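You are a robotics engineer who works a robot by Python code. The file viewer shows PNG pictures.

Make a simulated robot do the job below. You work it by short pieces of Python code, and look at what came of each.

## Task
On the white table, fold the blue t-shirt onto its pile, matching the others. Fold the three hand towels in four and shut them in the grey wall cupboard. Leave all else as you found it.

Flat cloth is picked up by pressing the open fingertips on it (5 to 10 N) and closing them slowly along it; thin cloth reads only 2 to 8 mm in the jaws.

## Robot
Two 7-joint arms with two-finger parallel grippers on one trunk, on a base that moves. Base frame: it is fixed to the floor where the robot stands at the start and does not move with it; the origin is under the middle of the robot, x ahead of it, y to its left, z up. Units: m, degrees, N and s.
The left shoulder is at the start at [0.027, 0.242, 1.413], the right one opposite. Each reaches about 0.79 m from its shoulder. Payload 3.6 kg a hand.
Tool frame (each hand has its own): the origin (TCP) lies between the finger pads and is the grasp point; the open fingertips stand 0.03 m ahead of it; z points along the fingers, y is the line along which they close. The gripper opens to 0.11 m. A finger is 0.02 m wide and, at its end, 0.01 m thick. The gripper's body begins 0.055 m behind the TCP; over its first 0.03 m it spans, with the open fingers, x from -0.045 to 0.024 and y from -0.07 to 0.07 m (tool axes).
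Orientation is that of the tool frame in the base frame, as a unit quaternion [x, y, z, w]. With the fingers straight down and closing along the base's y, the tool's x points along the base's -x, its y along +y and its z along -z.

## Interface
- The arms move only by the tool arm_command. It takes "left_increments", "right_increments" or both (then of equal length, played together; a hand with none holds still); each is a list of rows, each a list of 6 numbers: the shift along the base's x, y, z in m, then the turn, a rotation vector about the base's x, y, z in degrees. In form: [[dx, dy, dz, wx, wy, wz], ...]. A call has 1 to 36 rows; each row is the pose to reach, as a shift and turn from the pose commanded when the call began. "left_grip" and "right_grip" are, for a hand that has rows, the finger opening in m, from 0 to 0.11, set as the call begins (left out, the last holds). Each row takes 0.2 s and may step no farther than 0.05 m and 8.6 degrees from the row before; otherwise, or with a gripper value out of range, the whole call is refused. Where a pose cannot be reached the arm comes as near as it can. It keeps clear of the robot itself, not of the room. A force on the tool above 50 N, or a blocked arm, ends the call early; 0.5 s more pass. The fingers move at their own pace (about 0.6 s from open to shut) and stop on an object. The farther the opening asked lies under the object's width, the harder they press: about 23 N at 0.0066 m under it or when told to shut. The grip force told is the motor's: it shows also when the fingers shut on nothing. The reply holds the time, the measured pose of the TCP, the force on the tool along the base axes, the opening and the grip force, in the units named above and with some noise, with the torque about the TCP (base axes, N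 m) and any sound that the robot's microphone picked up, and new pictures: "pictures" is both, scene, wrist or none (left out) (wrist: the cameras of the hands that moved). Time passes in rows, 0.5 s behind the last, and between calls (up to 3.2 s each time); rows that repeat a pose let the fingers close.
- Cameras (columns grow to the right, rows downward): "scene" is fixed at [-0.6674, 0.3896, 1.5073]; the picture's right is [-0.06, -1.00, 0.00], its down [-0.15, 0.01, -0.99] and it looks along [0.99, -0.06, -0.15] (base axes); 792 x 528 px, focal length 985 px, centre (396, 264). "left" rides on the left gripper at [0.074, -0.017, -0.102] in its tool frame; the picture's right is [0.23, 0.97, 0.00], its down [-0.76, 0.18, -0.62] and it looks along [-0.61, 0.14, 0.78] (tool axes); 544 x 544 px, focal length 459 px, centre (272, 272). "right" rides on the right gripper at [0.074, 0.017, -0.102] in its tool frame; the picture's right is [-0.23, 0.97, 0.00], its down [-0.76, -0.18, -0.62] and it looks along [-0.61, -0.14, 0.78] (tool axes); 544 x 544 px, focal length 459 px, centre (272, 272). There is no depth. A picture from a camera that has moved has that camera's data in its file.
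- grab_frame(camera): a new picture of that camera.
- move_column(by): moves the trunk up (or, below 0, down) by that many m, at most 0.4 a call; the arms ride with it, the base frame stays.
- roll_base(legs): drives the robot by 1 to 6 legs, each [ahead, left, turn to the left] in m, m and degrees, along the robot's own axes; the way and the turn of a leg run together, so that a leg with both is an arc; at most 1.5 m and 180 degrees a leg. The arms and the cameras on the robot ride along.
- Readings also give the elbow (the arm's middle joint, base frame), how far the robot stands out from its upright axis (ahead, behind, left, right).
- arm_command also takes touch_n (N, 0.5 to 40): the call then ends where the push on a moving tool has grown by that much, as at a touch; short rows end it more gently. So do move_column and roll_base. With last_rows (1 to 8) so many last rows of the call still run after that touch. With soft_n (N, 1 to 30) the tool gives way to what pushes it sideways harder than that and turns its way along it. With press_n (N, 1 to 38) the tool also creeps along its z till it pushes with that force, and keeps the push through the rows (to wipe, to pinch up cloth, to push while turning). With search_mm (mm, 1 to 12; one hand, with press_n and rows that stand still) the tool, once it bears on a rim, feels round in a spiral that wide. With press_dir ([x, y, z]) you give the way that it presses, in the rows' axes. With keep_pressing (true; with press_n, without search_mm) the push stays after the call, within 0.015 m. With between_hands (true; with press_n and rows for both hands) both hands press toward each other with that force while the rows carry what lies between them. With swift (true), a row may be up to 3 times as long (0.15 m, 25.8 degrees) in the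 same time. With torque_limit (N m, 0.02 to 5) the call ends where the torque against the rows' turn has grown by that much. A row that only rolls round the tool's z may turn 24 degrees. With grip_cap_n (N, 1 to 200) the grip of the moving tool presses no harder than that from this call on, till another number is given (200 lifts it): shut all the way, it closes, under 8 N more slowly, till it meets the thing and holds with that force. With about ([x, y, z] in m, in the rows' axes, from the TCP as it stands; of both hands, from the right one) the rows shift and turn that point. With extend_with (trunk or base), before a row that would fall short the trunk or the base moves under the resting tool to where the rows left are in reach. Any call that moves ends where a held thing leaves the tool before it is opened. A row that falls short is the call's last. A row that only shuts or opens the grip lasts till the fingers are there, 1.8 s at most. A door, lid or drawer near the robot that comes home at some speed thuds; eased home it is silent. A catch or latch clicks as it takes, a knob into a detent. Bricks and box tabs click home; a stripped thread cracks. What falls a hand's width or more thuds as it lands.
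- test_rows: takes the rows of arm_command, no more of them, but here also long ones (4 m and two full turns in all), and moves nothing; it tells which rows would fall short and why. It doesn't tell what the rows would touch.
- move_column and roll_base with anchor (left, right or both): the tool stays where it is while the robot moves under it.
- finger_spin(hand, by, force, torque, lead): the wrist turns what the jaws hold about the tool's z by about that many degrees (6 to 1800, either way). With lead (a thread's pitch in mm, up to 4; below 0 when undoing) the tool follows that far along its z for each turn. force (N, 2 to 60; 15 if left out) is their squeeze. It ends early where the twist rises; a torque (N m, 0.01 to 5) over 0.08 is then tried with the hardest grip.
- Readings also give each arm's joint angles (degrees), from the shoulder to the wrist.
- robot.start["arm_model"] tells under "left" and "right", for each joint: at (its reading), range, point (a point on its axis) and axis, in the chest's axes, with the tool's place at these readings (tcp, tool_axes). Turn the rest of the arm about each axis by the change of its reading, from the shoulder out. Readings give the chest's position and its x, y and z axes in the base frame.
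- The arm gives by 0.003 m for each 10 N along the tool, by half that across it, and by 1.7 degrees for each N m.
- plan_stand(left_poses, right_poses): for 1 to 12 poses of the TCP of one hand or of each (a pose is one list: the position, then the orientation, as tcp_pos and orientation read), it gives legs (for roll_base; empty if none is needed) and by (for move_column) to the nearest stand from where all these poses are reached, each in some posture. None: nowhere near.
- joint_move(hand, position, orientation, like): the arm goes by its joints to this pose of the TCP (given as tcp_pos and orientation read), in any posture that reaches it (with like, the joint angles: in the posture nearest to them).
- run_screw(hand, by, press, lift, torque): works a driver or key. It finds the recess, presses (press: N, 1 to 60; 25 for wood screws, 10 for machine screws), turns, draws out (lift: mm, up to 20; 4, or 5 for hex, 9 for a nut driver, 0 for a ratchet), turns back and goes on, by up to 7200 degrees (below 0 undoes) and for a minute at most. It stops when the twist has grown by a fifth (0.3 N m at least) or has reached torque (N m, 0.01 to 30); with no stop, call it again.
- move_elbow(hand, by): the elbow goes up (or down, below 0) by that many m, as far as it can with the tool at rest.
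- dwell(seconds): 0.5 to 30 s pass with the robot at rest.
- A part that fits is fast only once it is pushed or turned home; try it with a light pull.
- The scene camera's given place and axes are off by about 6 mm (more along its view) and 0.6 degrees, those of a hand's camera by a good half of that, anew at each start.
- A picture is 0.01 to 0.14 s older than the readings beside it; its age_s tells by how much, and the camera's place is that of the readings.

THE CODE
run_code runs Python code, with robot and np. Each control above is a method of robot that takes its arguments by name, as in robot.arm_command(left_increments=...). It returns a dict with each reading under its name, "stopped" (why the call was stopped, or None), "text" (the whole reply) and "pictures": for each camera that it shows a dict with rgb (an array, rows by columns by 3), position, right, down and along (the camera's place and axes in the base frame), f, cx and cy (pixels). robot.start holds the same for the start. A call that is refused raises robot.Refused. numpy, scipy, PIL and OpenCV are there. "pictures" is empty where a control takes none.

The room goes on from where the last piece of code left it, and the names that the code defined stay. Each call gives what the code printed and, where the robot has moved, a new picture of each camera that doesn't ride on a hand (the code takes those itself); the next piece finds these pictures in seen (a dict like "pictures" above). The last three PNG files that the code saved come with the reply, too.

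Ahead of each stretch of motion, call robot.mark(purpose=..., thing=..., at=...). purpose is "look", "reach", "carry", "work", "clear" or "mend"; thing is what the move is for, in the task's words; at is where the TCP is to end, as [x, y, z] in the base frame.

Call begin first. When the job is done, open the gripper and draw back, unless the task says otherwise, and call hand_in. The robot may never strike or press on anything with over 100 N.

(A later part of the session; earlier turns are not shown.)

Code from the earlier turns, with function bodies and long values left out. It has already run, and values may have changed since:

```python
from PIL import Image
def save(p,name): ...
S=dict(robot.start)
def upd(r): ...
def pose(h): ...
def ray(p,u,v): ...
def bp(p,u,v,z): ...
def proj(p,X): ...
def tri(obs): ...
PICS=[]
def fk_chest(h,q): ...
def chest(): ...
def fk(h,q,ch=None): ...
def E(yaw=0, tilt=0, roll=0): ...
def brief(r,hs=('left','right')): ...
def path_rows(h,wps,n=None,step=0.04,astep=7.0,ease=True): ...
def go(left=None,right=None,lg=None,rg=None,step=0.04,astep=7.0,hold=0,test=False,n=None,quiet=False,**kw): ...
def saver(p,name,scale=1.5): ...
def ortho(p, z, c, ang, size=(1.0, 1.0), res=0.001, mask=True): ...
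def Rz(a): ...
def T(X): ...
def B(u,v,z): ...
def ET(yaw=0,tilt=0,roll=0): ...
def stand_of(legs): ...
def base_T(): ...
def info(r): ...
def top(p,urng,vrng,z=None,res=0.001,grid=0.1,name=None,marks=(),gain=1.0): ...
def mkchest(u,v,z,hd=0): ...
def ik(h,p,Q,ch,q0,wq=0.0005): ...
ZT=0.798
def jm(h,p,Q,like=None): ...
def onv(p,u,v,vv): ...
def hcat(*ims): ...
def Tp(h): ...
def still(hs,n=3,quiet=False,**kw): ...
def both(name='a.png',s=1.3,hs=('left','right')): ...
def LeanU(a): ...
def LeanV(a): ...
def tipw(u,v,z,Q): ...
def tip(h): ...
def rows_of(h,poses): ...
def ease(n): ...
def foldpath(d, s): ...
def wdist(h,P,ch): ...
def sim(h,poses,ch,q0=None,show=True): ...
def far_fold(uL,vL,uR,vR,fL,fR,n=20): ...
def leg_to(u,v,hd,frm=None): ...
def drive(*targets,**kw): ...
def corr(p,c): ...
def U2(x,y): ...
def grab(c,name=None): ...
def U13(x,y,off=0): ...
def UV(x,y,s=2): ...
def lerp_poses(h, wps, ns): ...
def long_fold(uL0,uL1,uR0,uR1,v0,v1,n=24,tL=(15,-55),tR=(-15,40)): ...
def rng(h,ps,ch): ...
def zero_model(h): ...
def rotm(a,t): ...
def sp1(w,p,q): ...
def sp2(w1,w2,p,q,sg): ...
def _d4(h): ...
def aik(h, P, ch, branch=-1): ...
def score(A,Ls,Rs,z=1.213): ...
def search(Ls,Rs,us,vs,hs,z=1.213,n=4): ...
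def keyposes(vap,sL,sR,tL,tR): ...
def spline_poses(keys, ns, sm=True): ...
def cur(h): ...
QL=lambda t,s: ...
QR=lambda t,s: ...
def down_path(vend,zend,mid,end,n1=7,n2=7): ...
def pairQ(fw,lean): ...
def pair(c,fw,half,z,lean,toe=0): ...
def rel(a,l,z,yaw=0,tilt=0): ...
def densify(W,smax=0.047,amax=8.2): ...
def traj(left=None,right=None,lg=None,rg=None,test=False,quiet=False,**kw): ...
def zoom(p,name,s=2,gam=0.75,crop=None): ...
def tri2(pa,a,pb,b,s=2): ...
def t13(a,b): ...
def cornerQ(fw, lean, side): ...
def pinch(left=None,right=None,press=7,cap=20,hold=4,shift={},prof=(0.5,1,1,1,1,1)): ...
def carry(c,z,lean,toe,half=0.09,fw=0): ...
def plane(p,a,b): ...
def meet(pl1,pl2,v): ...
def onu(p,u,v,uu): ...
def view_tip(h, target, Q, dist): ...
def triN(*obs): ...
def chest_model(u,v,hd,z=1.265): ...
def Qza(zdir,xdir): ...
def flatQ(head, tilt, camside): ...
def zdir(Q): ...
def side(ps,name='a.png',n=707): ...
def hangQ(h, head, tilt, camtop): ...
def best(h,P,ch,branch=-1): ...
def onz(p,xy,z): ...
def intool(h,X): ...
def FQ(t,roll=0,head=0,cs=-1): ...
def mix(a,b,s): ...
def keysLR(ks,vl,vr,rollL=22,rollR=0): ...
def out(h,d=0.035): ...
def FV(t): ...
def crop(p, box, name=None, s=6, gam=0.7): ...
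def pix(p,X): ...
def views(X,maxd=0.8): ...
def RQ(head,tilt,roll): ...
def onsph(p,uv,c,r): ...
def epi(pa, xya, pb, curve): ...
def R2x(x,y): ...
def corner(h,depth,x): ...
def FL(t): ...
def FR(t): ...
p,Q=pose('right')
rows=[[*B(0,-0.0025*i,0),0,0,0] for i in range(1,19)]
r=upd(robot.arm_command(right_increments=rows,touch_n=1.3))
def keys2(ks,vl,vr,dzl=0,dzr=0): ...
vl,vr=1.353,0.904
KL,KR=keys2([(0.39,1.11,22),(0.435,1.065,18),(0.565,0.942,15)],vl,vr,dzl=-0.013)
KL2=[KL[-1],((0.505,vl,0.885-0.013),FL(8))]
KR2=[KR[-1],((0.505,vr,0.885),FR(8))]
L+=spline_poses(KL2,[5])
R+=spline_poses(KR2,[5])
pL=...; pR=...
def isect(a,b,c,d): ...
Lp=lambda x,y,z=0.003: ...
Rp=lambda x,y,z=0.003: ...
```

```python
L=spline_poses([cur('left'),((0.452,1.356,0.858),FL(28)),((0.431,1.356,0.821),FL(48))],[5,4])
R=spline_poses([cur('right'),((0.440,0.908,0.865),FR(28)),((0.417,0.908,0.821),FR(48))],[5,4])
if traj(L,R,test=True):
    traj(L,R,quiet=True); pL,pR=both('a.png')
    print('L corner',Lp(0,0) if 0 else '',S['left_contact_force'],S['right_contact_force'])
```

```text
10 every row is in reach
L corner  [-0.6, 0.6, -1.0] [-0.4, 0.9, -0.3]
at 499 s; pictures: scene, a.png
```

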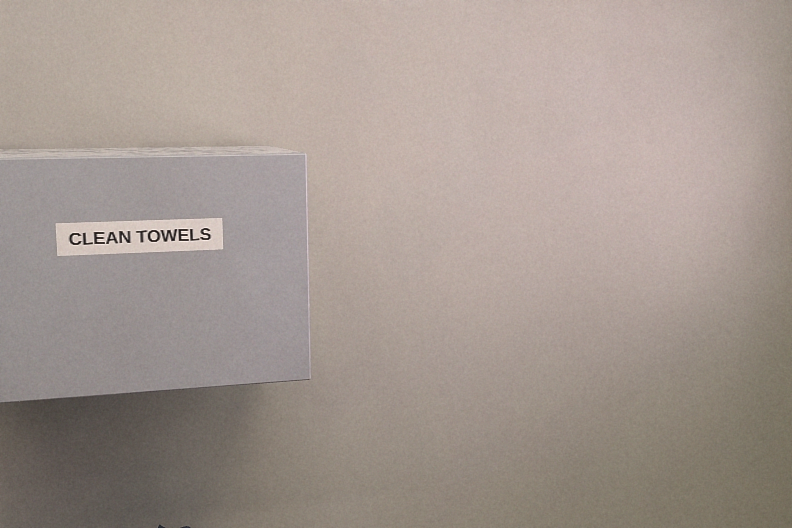

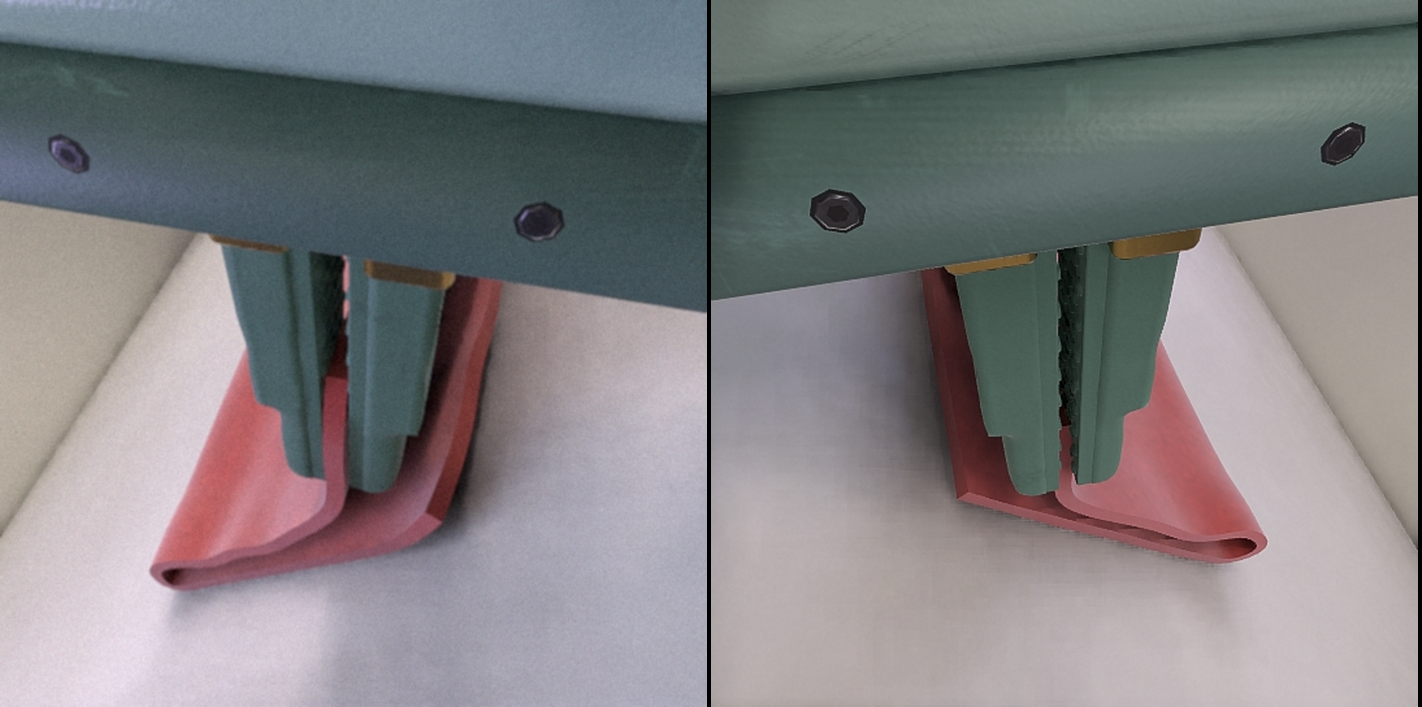

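```python
print('L',Lp(433,518),'R',Rp(961,497))
A1=(0.07,0.96,0); du,dv=base_T()[0]-np.array(A1[:2])
QLe=pose('left')[1]; QRe=pose('right')[1]; QLp=flatQ(-90,-7,-1); QRw=ET(55,35)
L=spline_poses([cur('left'),cur('left'),out('left',0.05),((0.35,1.27,0.95),mix(QLe,QLp,0.45)),((0.48+du,0.915+dv,0.93),QLp)],[2,4,6,8])
R=spline_poses([cur('right'),cur('right'),out('right',0.04),((0.35,0.86,0.94),mix(QRe,QRw,0.45)),((0.42+du,0.64+dv,1.01),QRw)],[2,4,6,8])
if traj(L,R,test=True):
    robot.mark(purpose='clear',thing='red hand towel',at=L[-1][0].tolist())
    traj(L,R,lg=0.019,rg=0.018,quiet=True); pR1=grab('right')
    robot.mark(purpose='reach',thing='red hand towel, right end',at=B(0.48,0.915,0.96).tolist())
    drive(A1)
    pL,pR=both('a.png'); print(tip('left'),tip('right'))
    a=top(pL,(0.35,0.65),(0.80,1.10),z=ZT+0.006,res=0.0005,grid=0.05); b=top(pR,(0.35,0.65),(0.80,1.45),z=ZT+0.006,res=0.0008,grid=0.05)
    Image.fromarray(hcat(a,b)).save('b.png')
```

```text
L [0.418 1.368 0.801] R [0.404 0.903 0.801]
21 every row is in reach
t 506.1 stopped: None
  left [0.2878, 0.9885, 0.9602] [-0.098, 0.993, 0.063, -0.004] F [-0.2, -0.2, -0.1] w 0.0191 0.0 q [68.6, -2.1, -79.3, 81.4, 107.5, -130.4, 126.0] el [0.1582, 1.222, 1.1299]
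  right [0.2753, 0.6961, 1.0341] [-0.519, 0.8, 0.163, 0.253] F [-0.7, 0.4, 0.4] w 0.0177 0.1 q [53.3, 100.0, -68.5, 131.6, 111.5, -45.2, -19.2] el [0.0199, 0.4227, 1.2891]
base (array([0.066, 0.965]), 0.4) stands out [0.46, 0.29, 0.3, 0.62]
[0.478 0.916 0.93 ] [0.417 0.642 1.01 ]
at 506 s; pictures: scene, a.png, b.png
```

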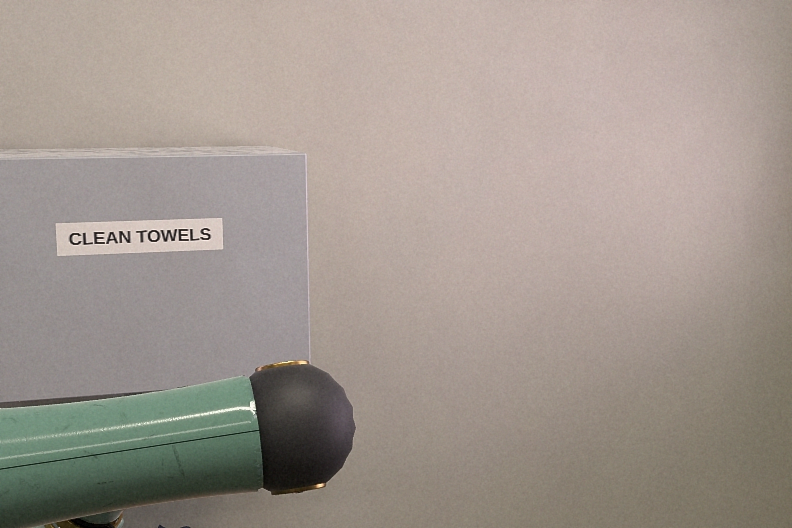

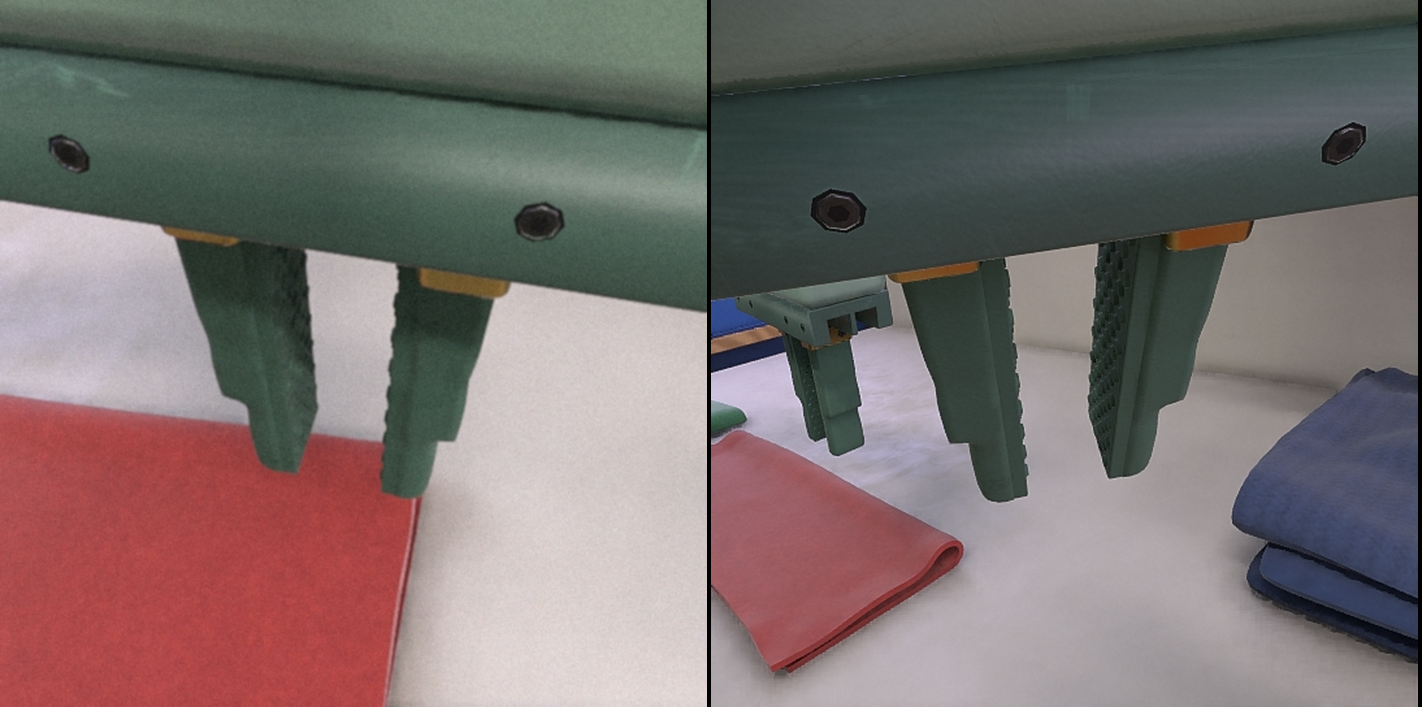

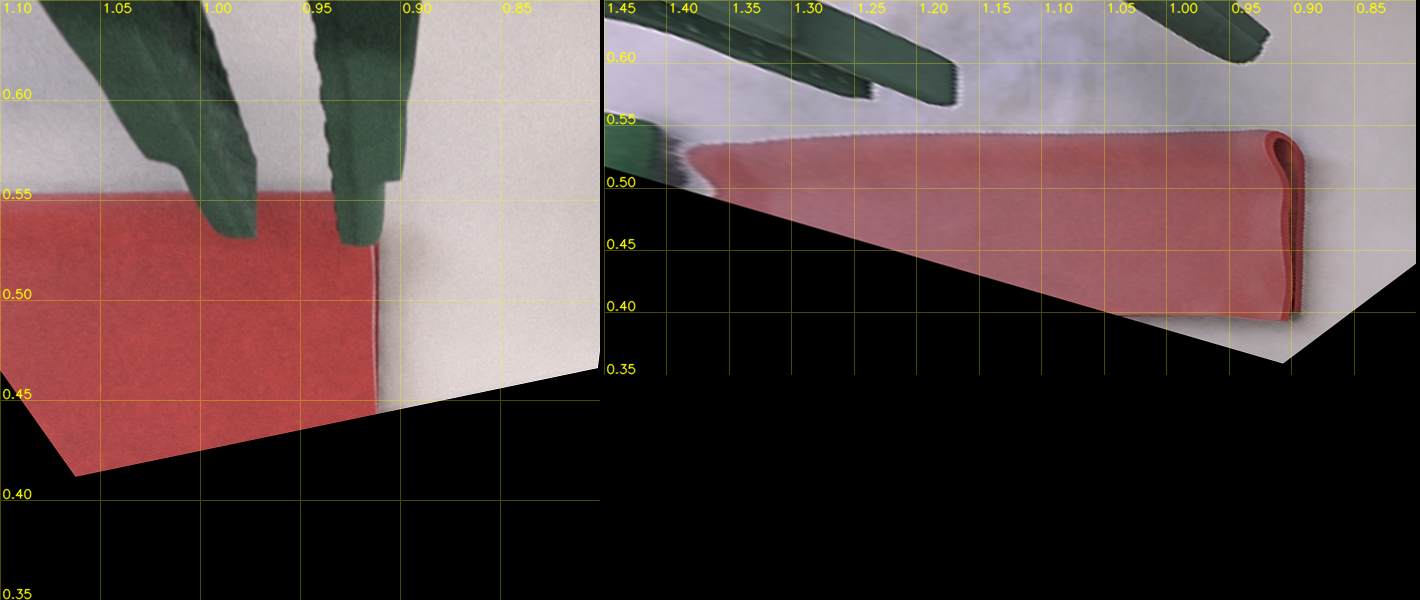

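```python
Qp=flatQ(-90,-9,-1)
P0=tipw(0.478,0.930,0.815,Qp)
robot.mark(purpose='reach',thing='red hand towel, right end',at=tipw(0.478,0.93,0.803,Qp)[0].tolist())
traj(left=lerp_poses('left',[P0],[5]),lg=0.046,quiet=True)
pL,pR=both('a.png')
```

```text
at 508 s; pictures: scene, a.png
```

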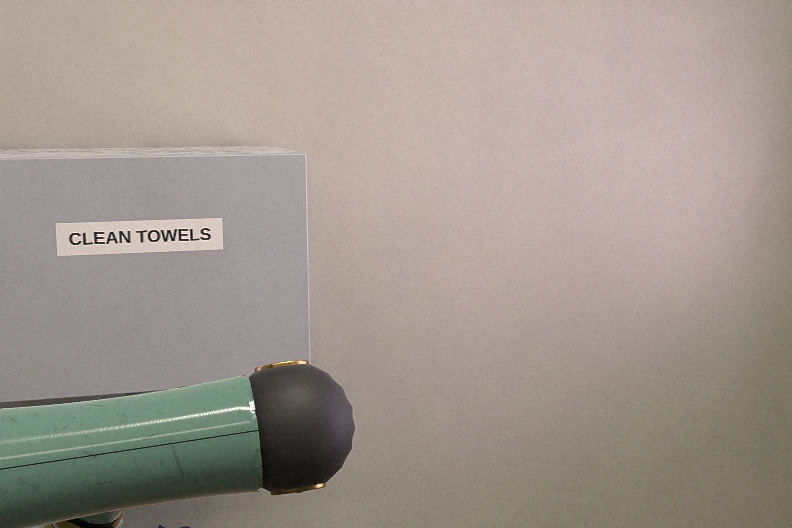

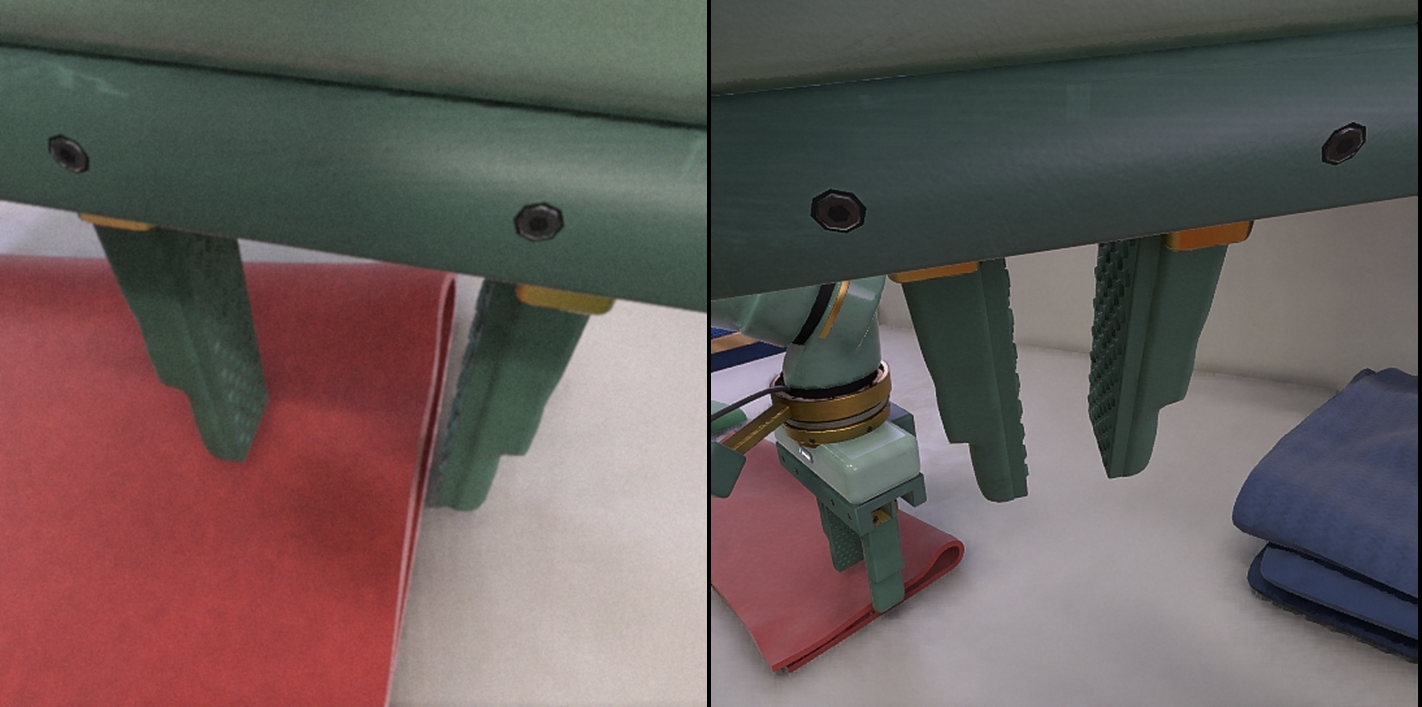

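```python
pinch(left=tipw(0.478,0.9295,0.806,Qp),press=6,cap=20)
pL,pR=both('a.png'); print(S['left_finger_force'])
```

```text
pressed [('left', array([0.479, 0.931, 0.801]), [-2.4, 2.0, 7.1])]
closed [('left', array([0.479, 0.931, 0.802]), 0.0128, [-1.4, 0.9, 6.4])] None
15.7
at 511 s; pictures: scene, a.png
```

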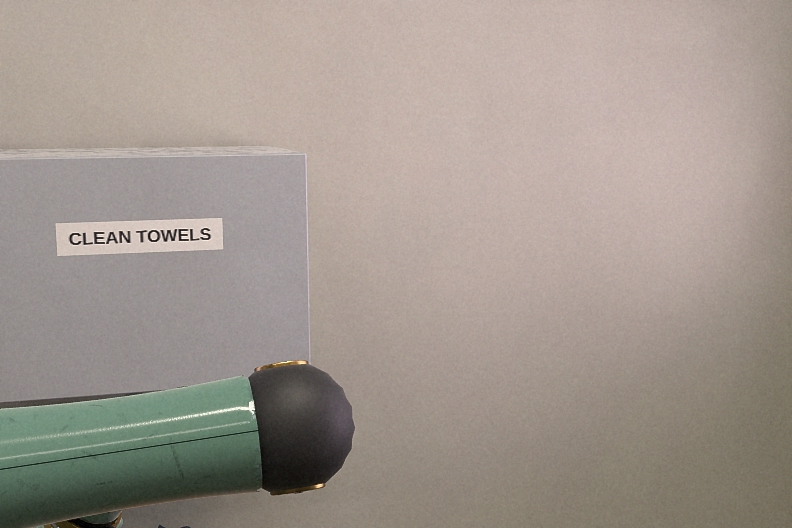

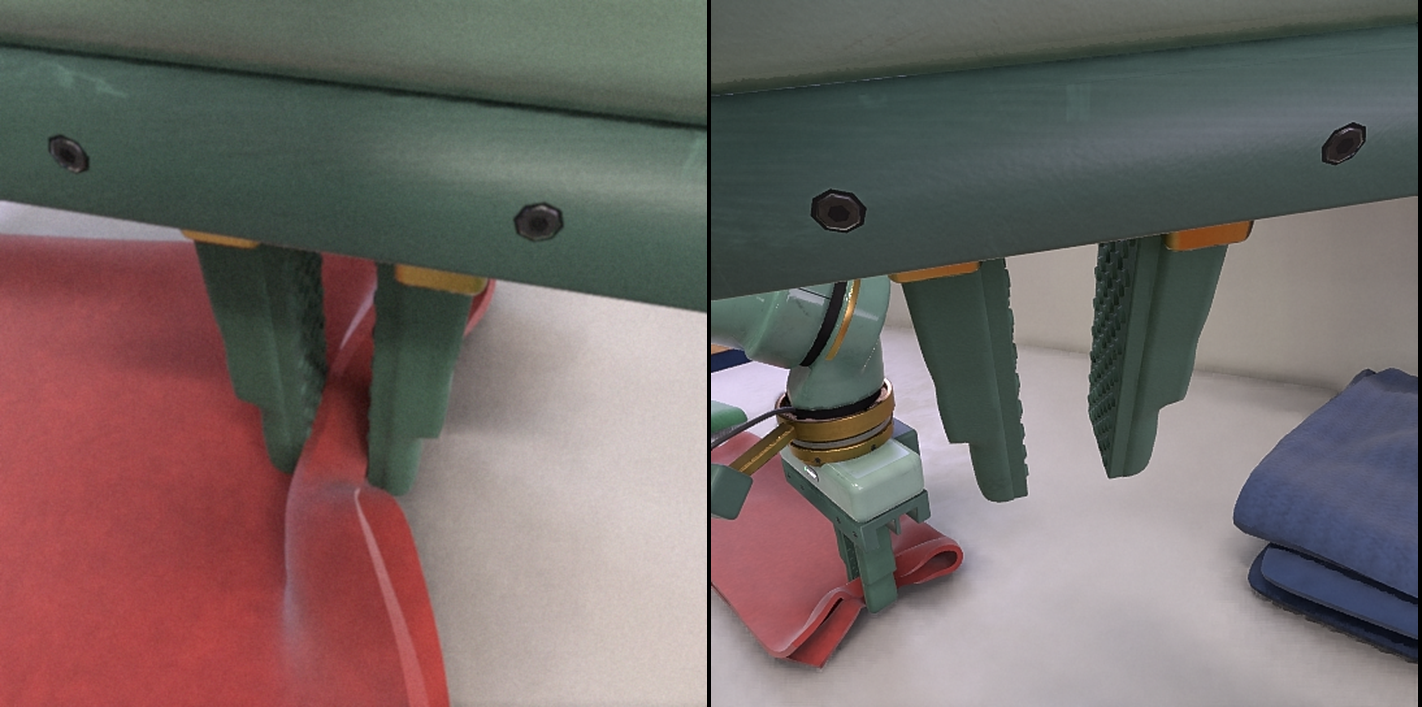

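```python
def FV(t): return flatQ(-90,t,-1)
K=[cur('left'),((0.479,0.957,0.835),FV(-9)),((0.479,1.082,0.959),FV(-3)),((0.479,1.135,0.992),FV(0)),((0.479,1.186,0.958),FV(8)),((0.479,1.272,0.876),FV(24))]
L=spline_poses(K,[3,7,3,3,6])
if traj(left=L,test=True):
    robot.mark(purpose='work',thing='red hand towel: second fold',at=tipw(0.479,1.318,0.826,FV(42))[0].tolist())
    traj(left=L); pL,pR=both('a.png')
    a=top(pL,(0.35,0.65),(1.10,1.45),z=ZT+0.006,res=0.0005,grid=0.05,name='b.png')
```

```text
23 every row is in reach
t 516.8 stopped: None
  left [0.2156, 1.3536, 0.9011] [-0.098, 0.973, -0.208, 0.019] F [0.7, -0.1, -0.9] w 0.0093 18.4 q [32.1, 60.2, -41.6, 98.2, 110.3, -87.8, 48.3] el [-0.0809, 1.481, 1.119]
  ! left joints allow a turn about the tool's z of: [230.0, -130.0]
at 517 s; pictures: scene, a.png, b.png
```

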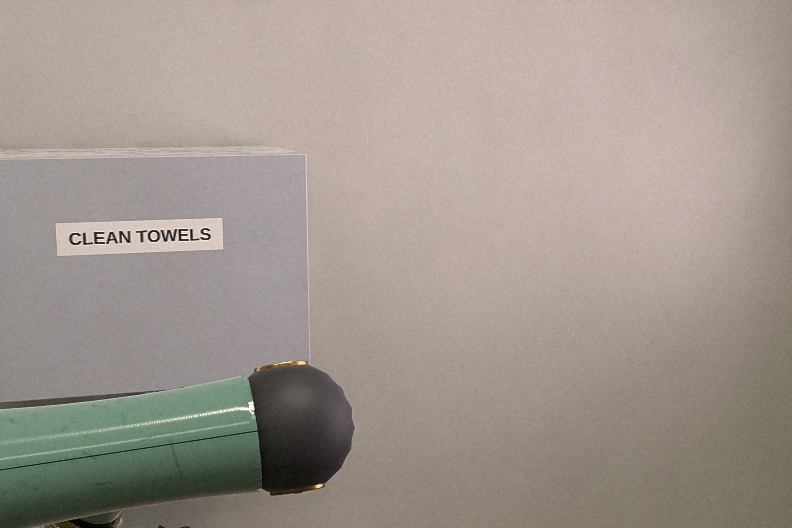

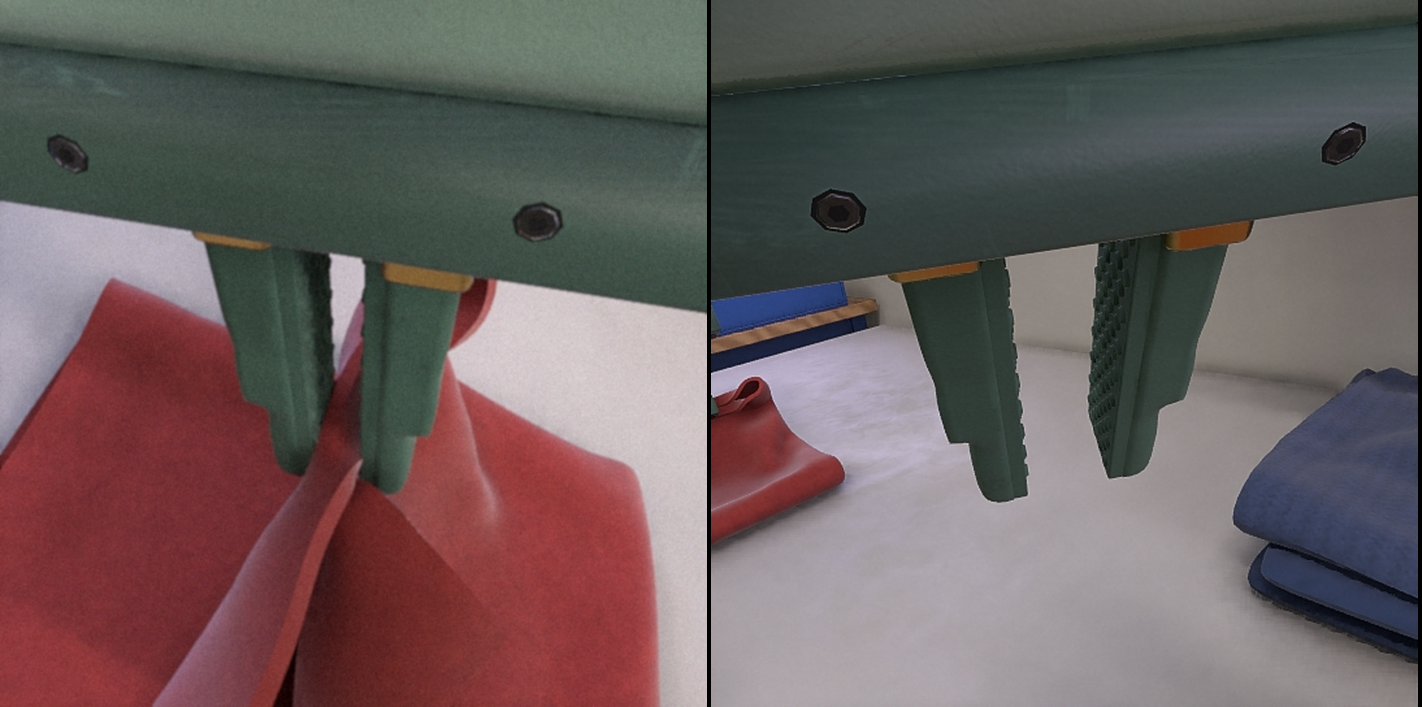

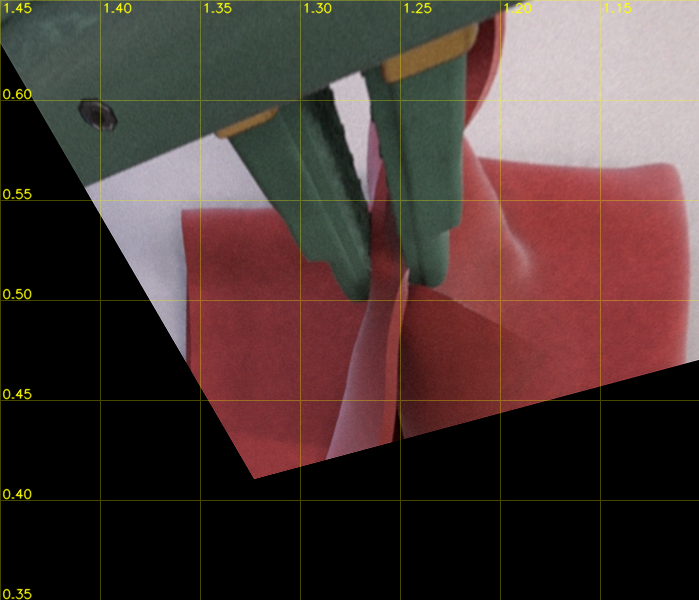

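```python
a=crop(pL,(200,560,1040,1088),s=3,gam=0.6).astype(float); a=np.clip((a-a.mean((0,1)))*2.2+130,0,255).astype(np.uint8); Image.fromarray(a).save('a.png')
crop(pR,(0,520,300,880),'b.png',s=6)
```

```text
at 517 s; pictures: a.png, b.png
```

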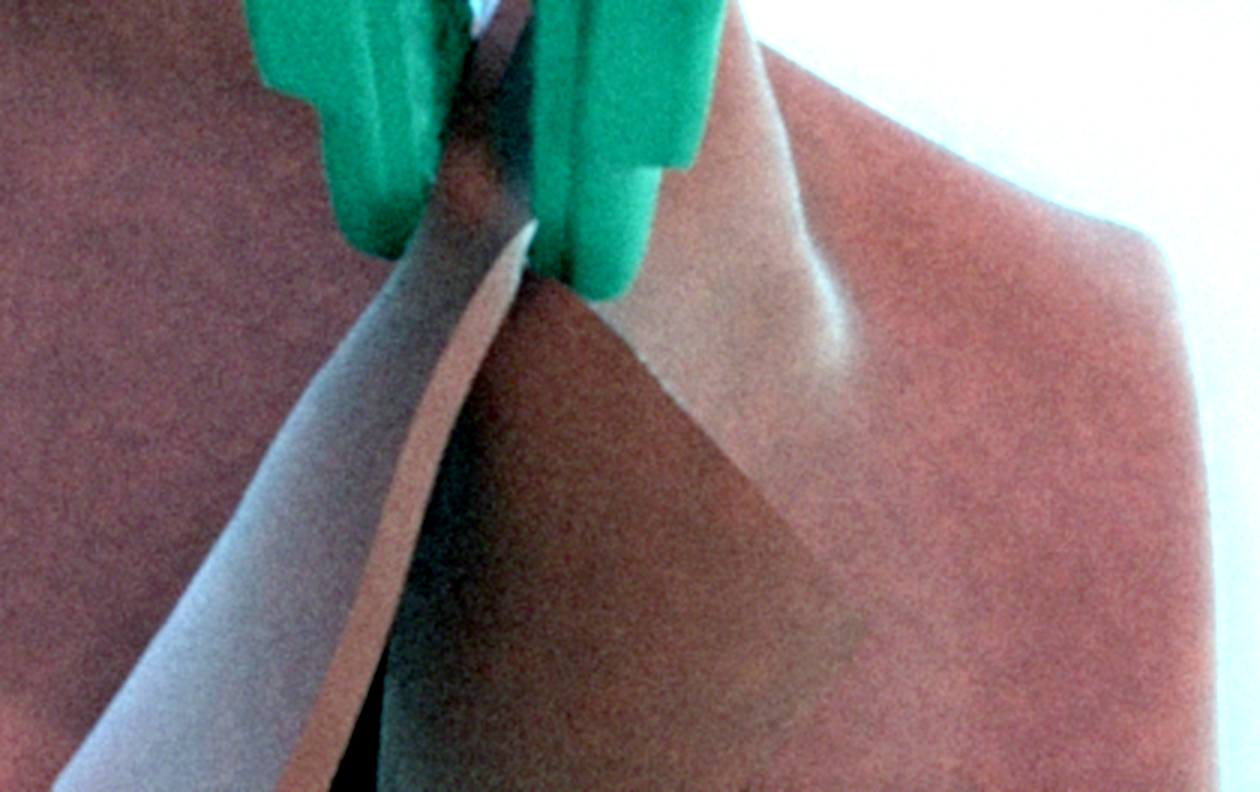

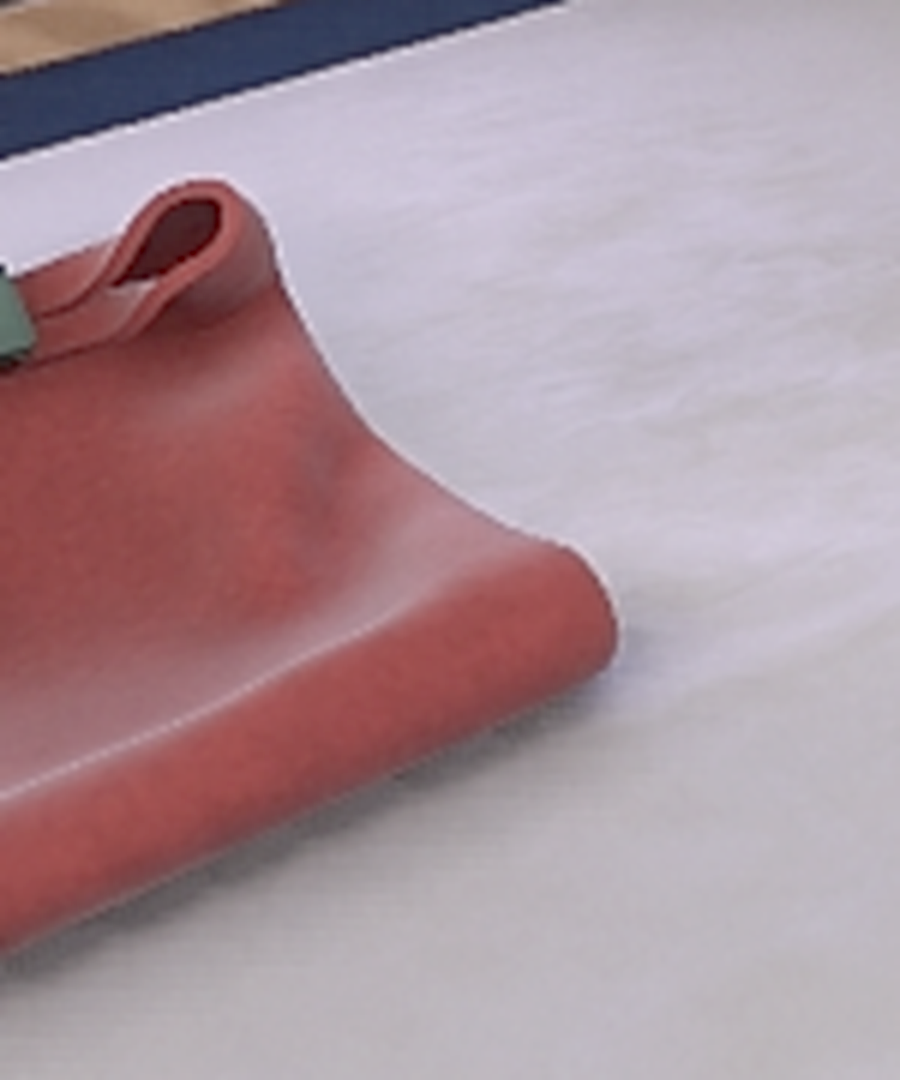

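```python
L=spline_poses([cur('left'),((0.475,1.307,0.859),FV(35)),((0.474,1.318,0.826),FV(43))],[3,3])
traj(left=L,quiet=True); pL1=grab('left'); zoom(pL1,'c.png')
p,Q=cur('left')
L=spline_poses([cur('left'),(p+np.array([0,0,0.003]),Q),(p+np.array([0,0.04,0.022]),Q),((0.455,1.345,0.93),FV(25)),((0.41,1.26,1.0),ET(0,0))],[2,4,4,5])
if traj(left=L,test=True):
    robot.mark(purpose='clear',thing='red hand towel',at=L[-1][0].tolist())
    traj(left=L,lg=0.03,quiet=True); pL,pR=both('a.png')
    a=top(pL,(0.33,0.63),(1.05,1.45),z=ZT+0.012,res=0.0005,grid=0.05,name='b.png')
```

```text
16 every row is in reach
at 523 s; pictures: scene, c.png, a.png, b.png
```

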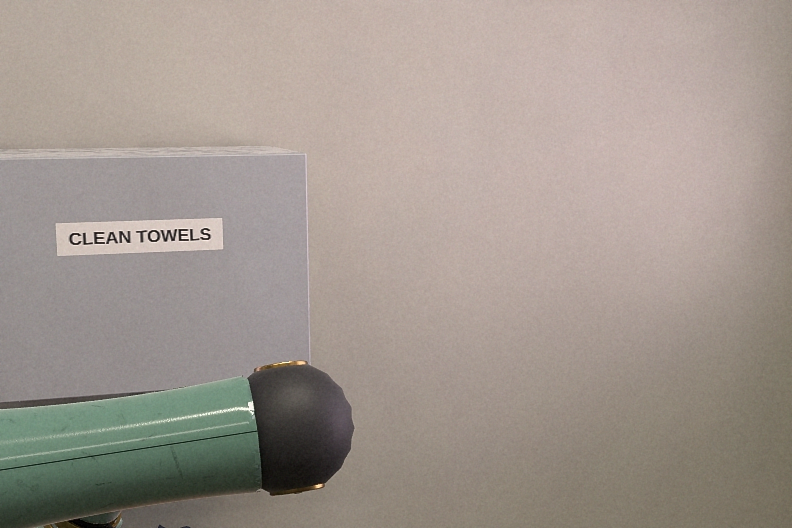

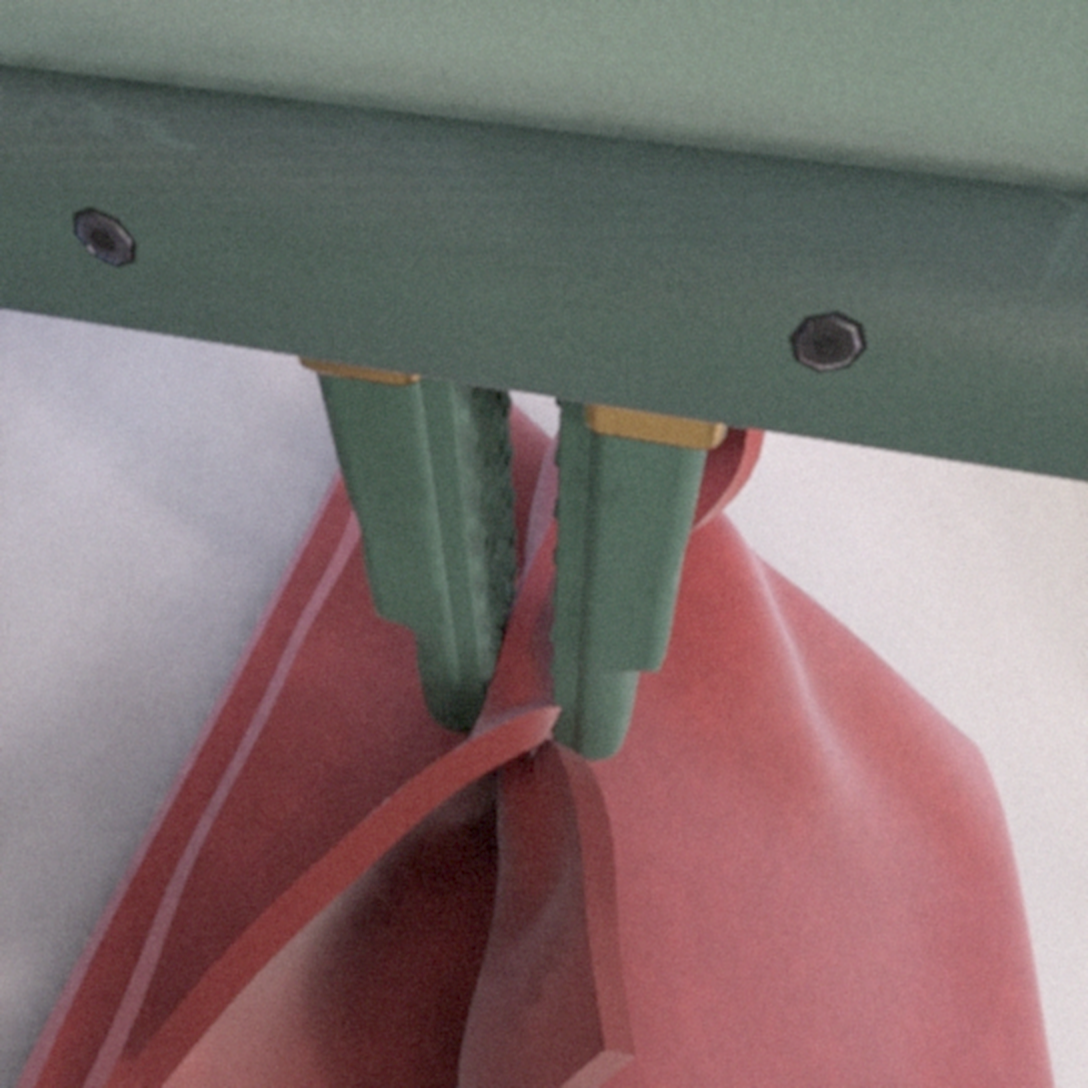

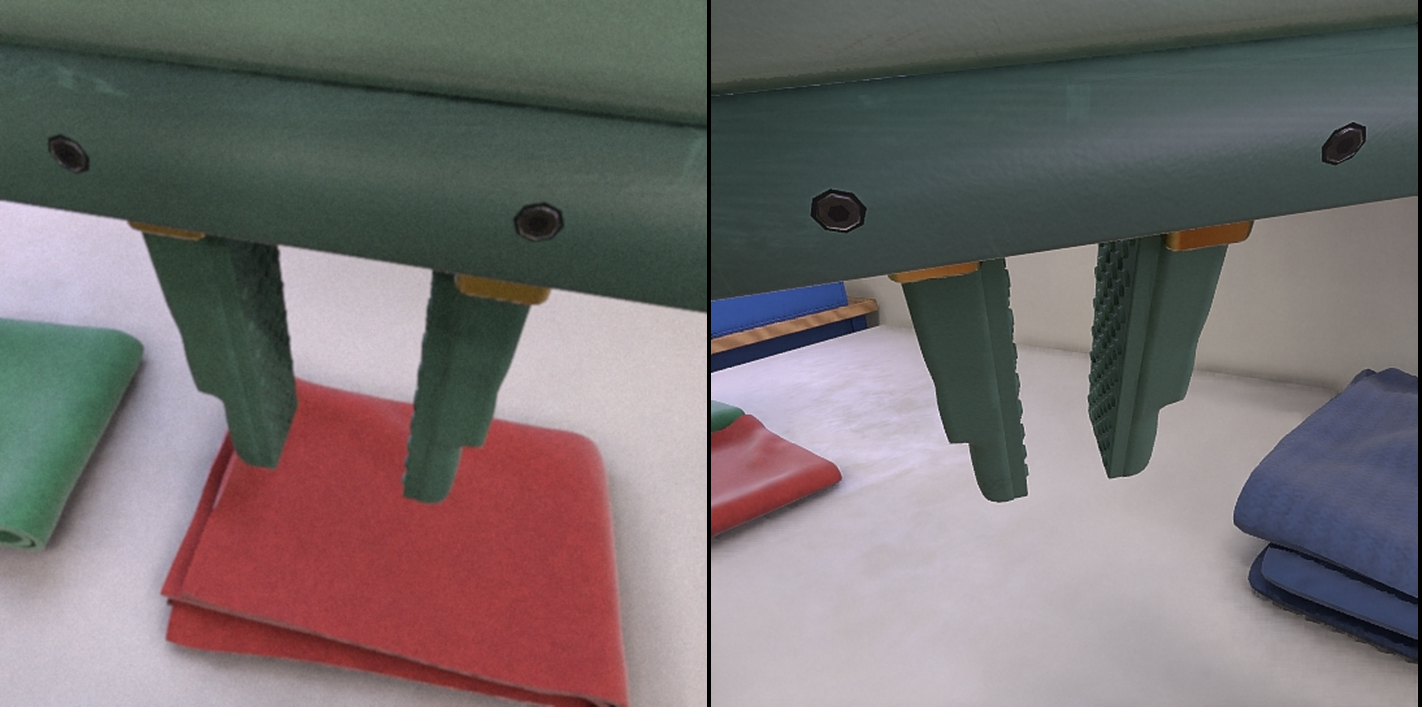

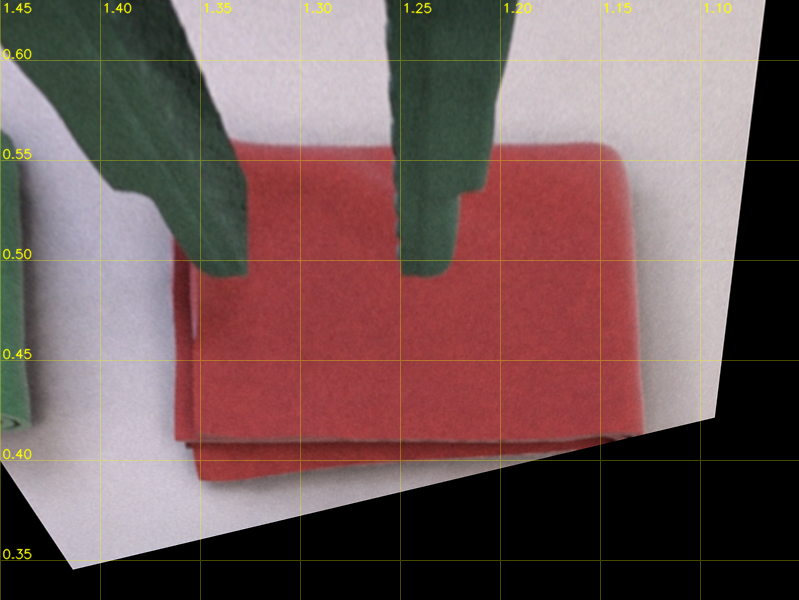

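```python
pRed=pL
robot.mark(purpose='reach',thing='orange hand towel',at=B(0.32,0.40,0.95).tolist())
drive((-0.08,0.72,0))
pR=grab('right'); pO1=pR; zoom(pR,'a.png'); print(tip('right'),T(pR['position']))
for o in views((0.42,0.49,0.82),0.7): print(o)
```

```text
t 525.8 stopped: None
  left [0.0608, 1.0432, 1.0305] [-0.098, 0.995, -0.002, 0.003] F [0.2, -0.4, -0.5] w 0.0299 0.0 q [51.5, 67.1, -49.5, 131.2, 120.4, -123.3, 100.3] el [-0.158, 1.2301, 1.178]
  right [0.1773, 0.4223, 1.0346] [-0.516, 0.802, 0.161, 0.254] F [-0.7, 0.2, 0.3] w 0.0177 0.0 q [53.3, 100.1, -68.4, 131.6, 111.6, -45.3, -19.2] el [-0.0791, 0.151, 1.2889]
base (array([-0.084,  0.717]), -0.2) stands out [0.4, 0.33, 0.59, 0.62]
[0.267 0.393 1.01 ] [0.178 0.296 1.074]
(0, None, (250, 1003), 0.66, [0.29, 0.31, 1.44])
(3, None, (508, 1018), 0.66, [0.34, 0.21, 1.42])
(94, 'right', (520, 754), 0.51, [0.42, 0.27, 1.28])
(97, 'left', (287, 607), 0.5, [0.46, 0.98, 0.93])
(99, 'left', (275, 549), 0.47, [0.48, 0.95, 0.9])
(100, 'left', (273, 547), 0.47, [0.48, 0.95, 0.9])
(202, 'right', (682, 913), 0.4, [0.18, 0.3, 1.07])
at 526 s; pictures: scene, a.png
```

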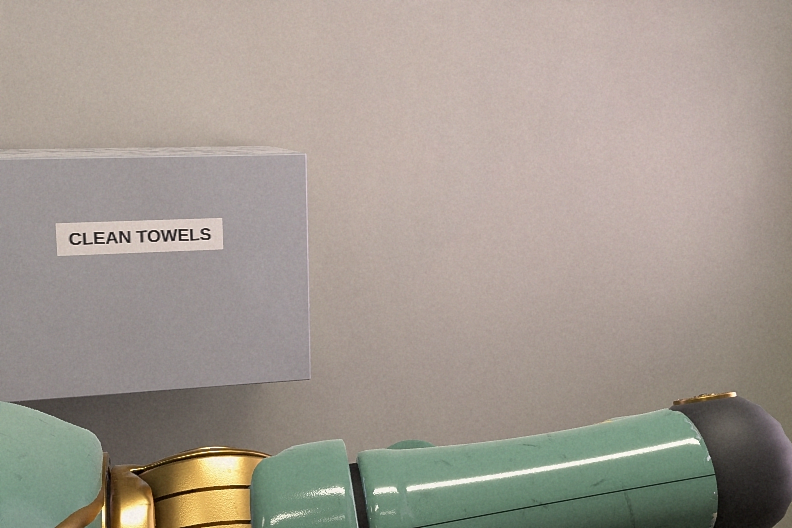

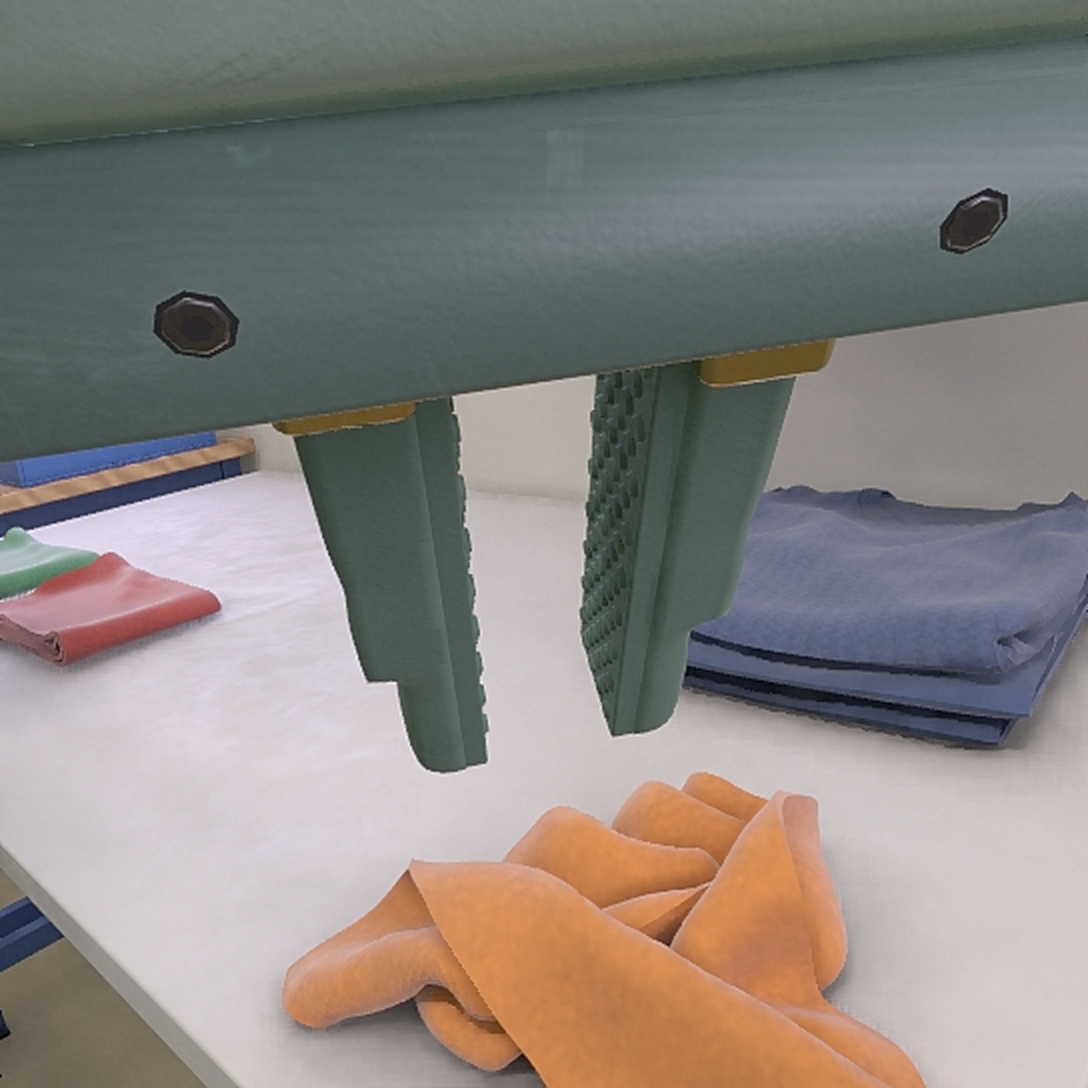

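```python
crop(PICS[94],(230,480,830,1060),'a.png',s=4)
top(PICS[94],(0.25,0.60),(0.32,0.68),z=ZT+0.01,res=0.0004,grid=0.05,name='b.png')
ims=[crop(PICS[97],(80,470,520,720),s=5),crop(PICS[0],(40,830,480,1080),s=5)]
Image.fromarray(np.vstack(ims)).save('c.png')
```

```text
at 526 s; pictures: a.png, b.png, c.png
```

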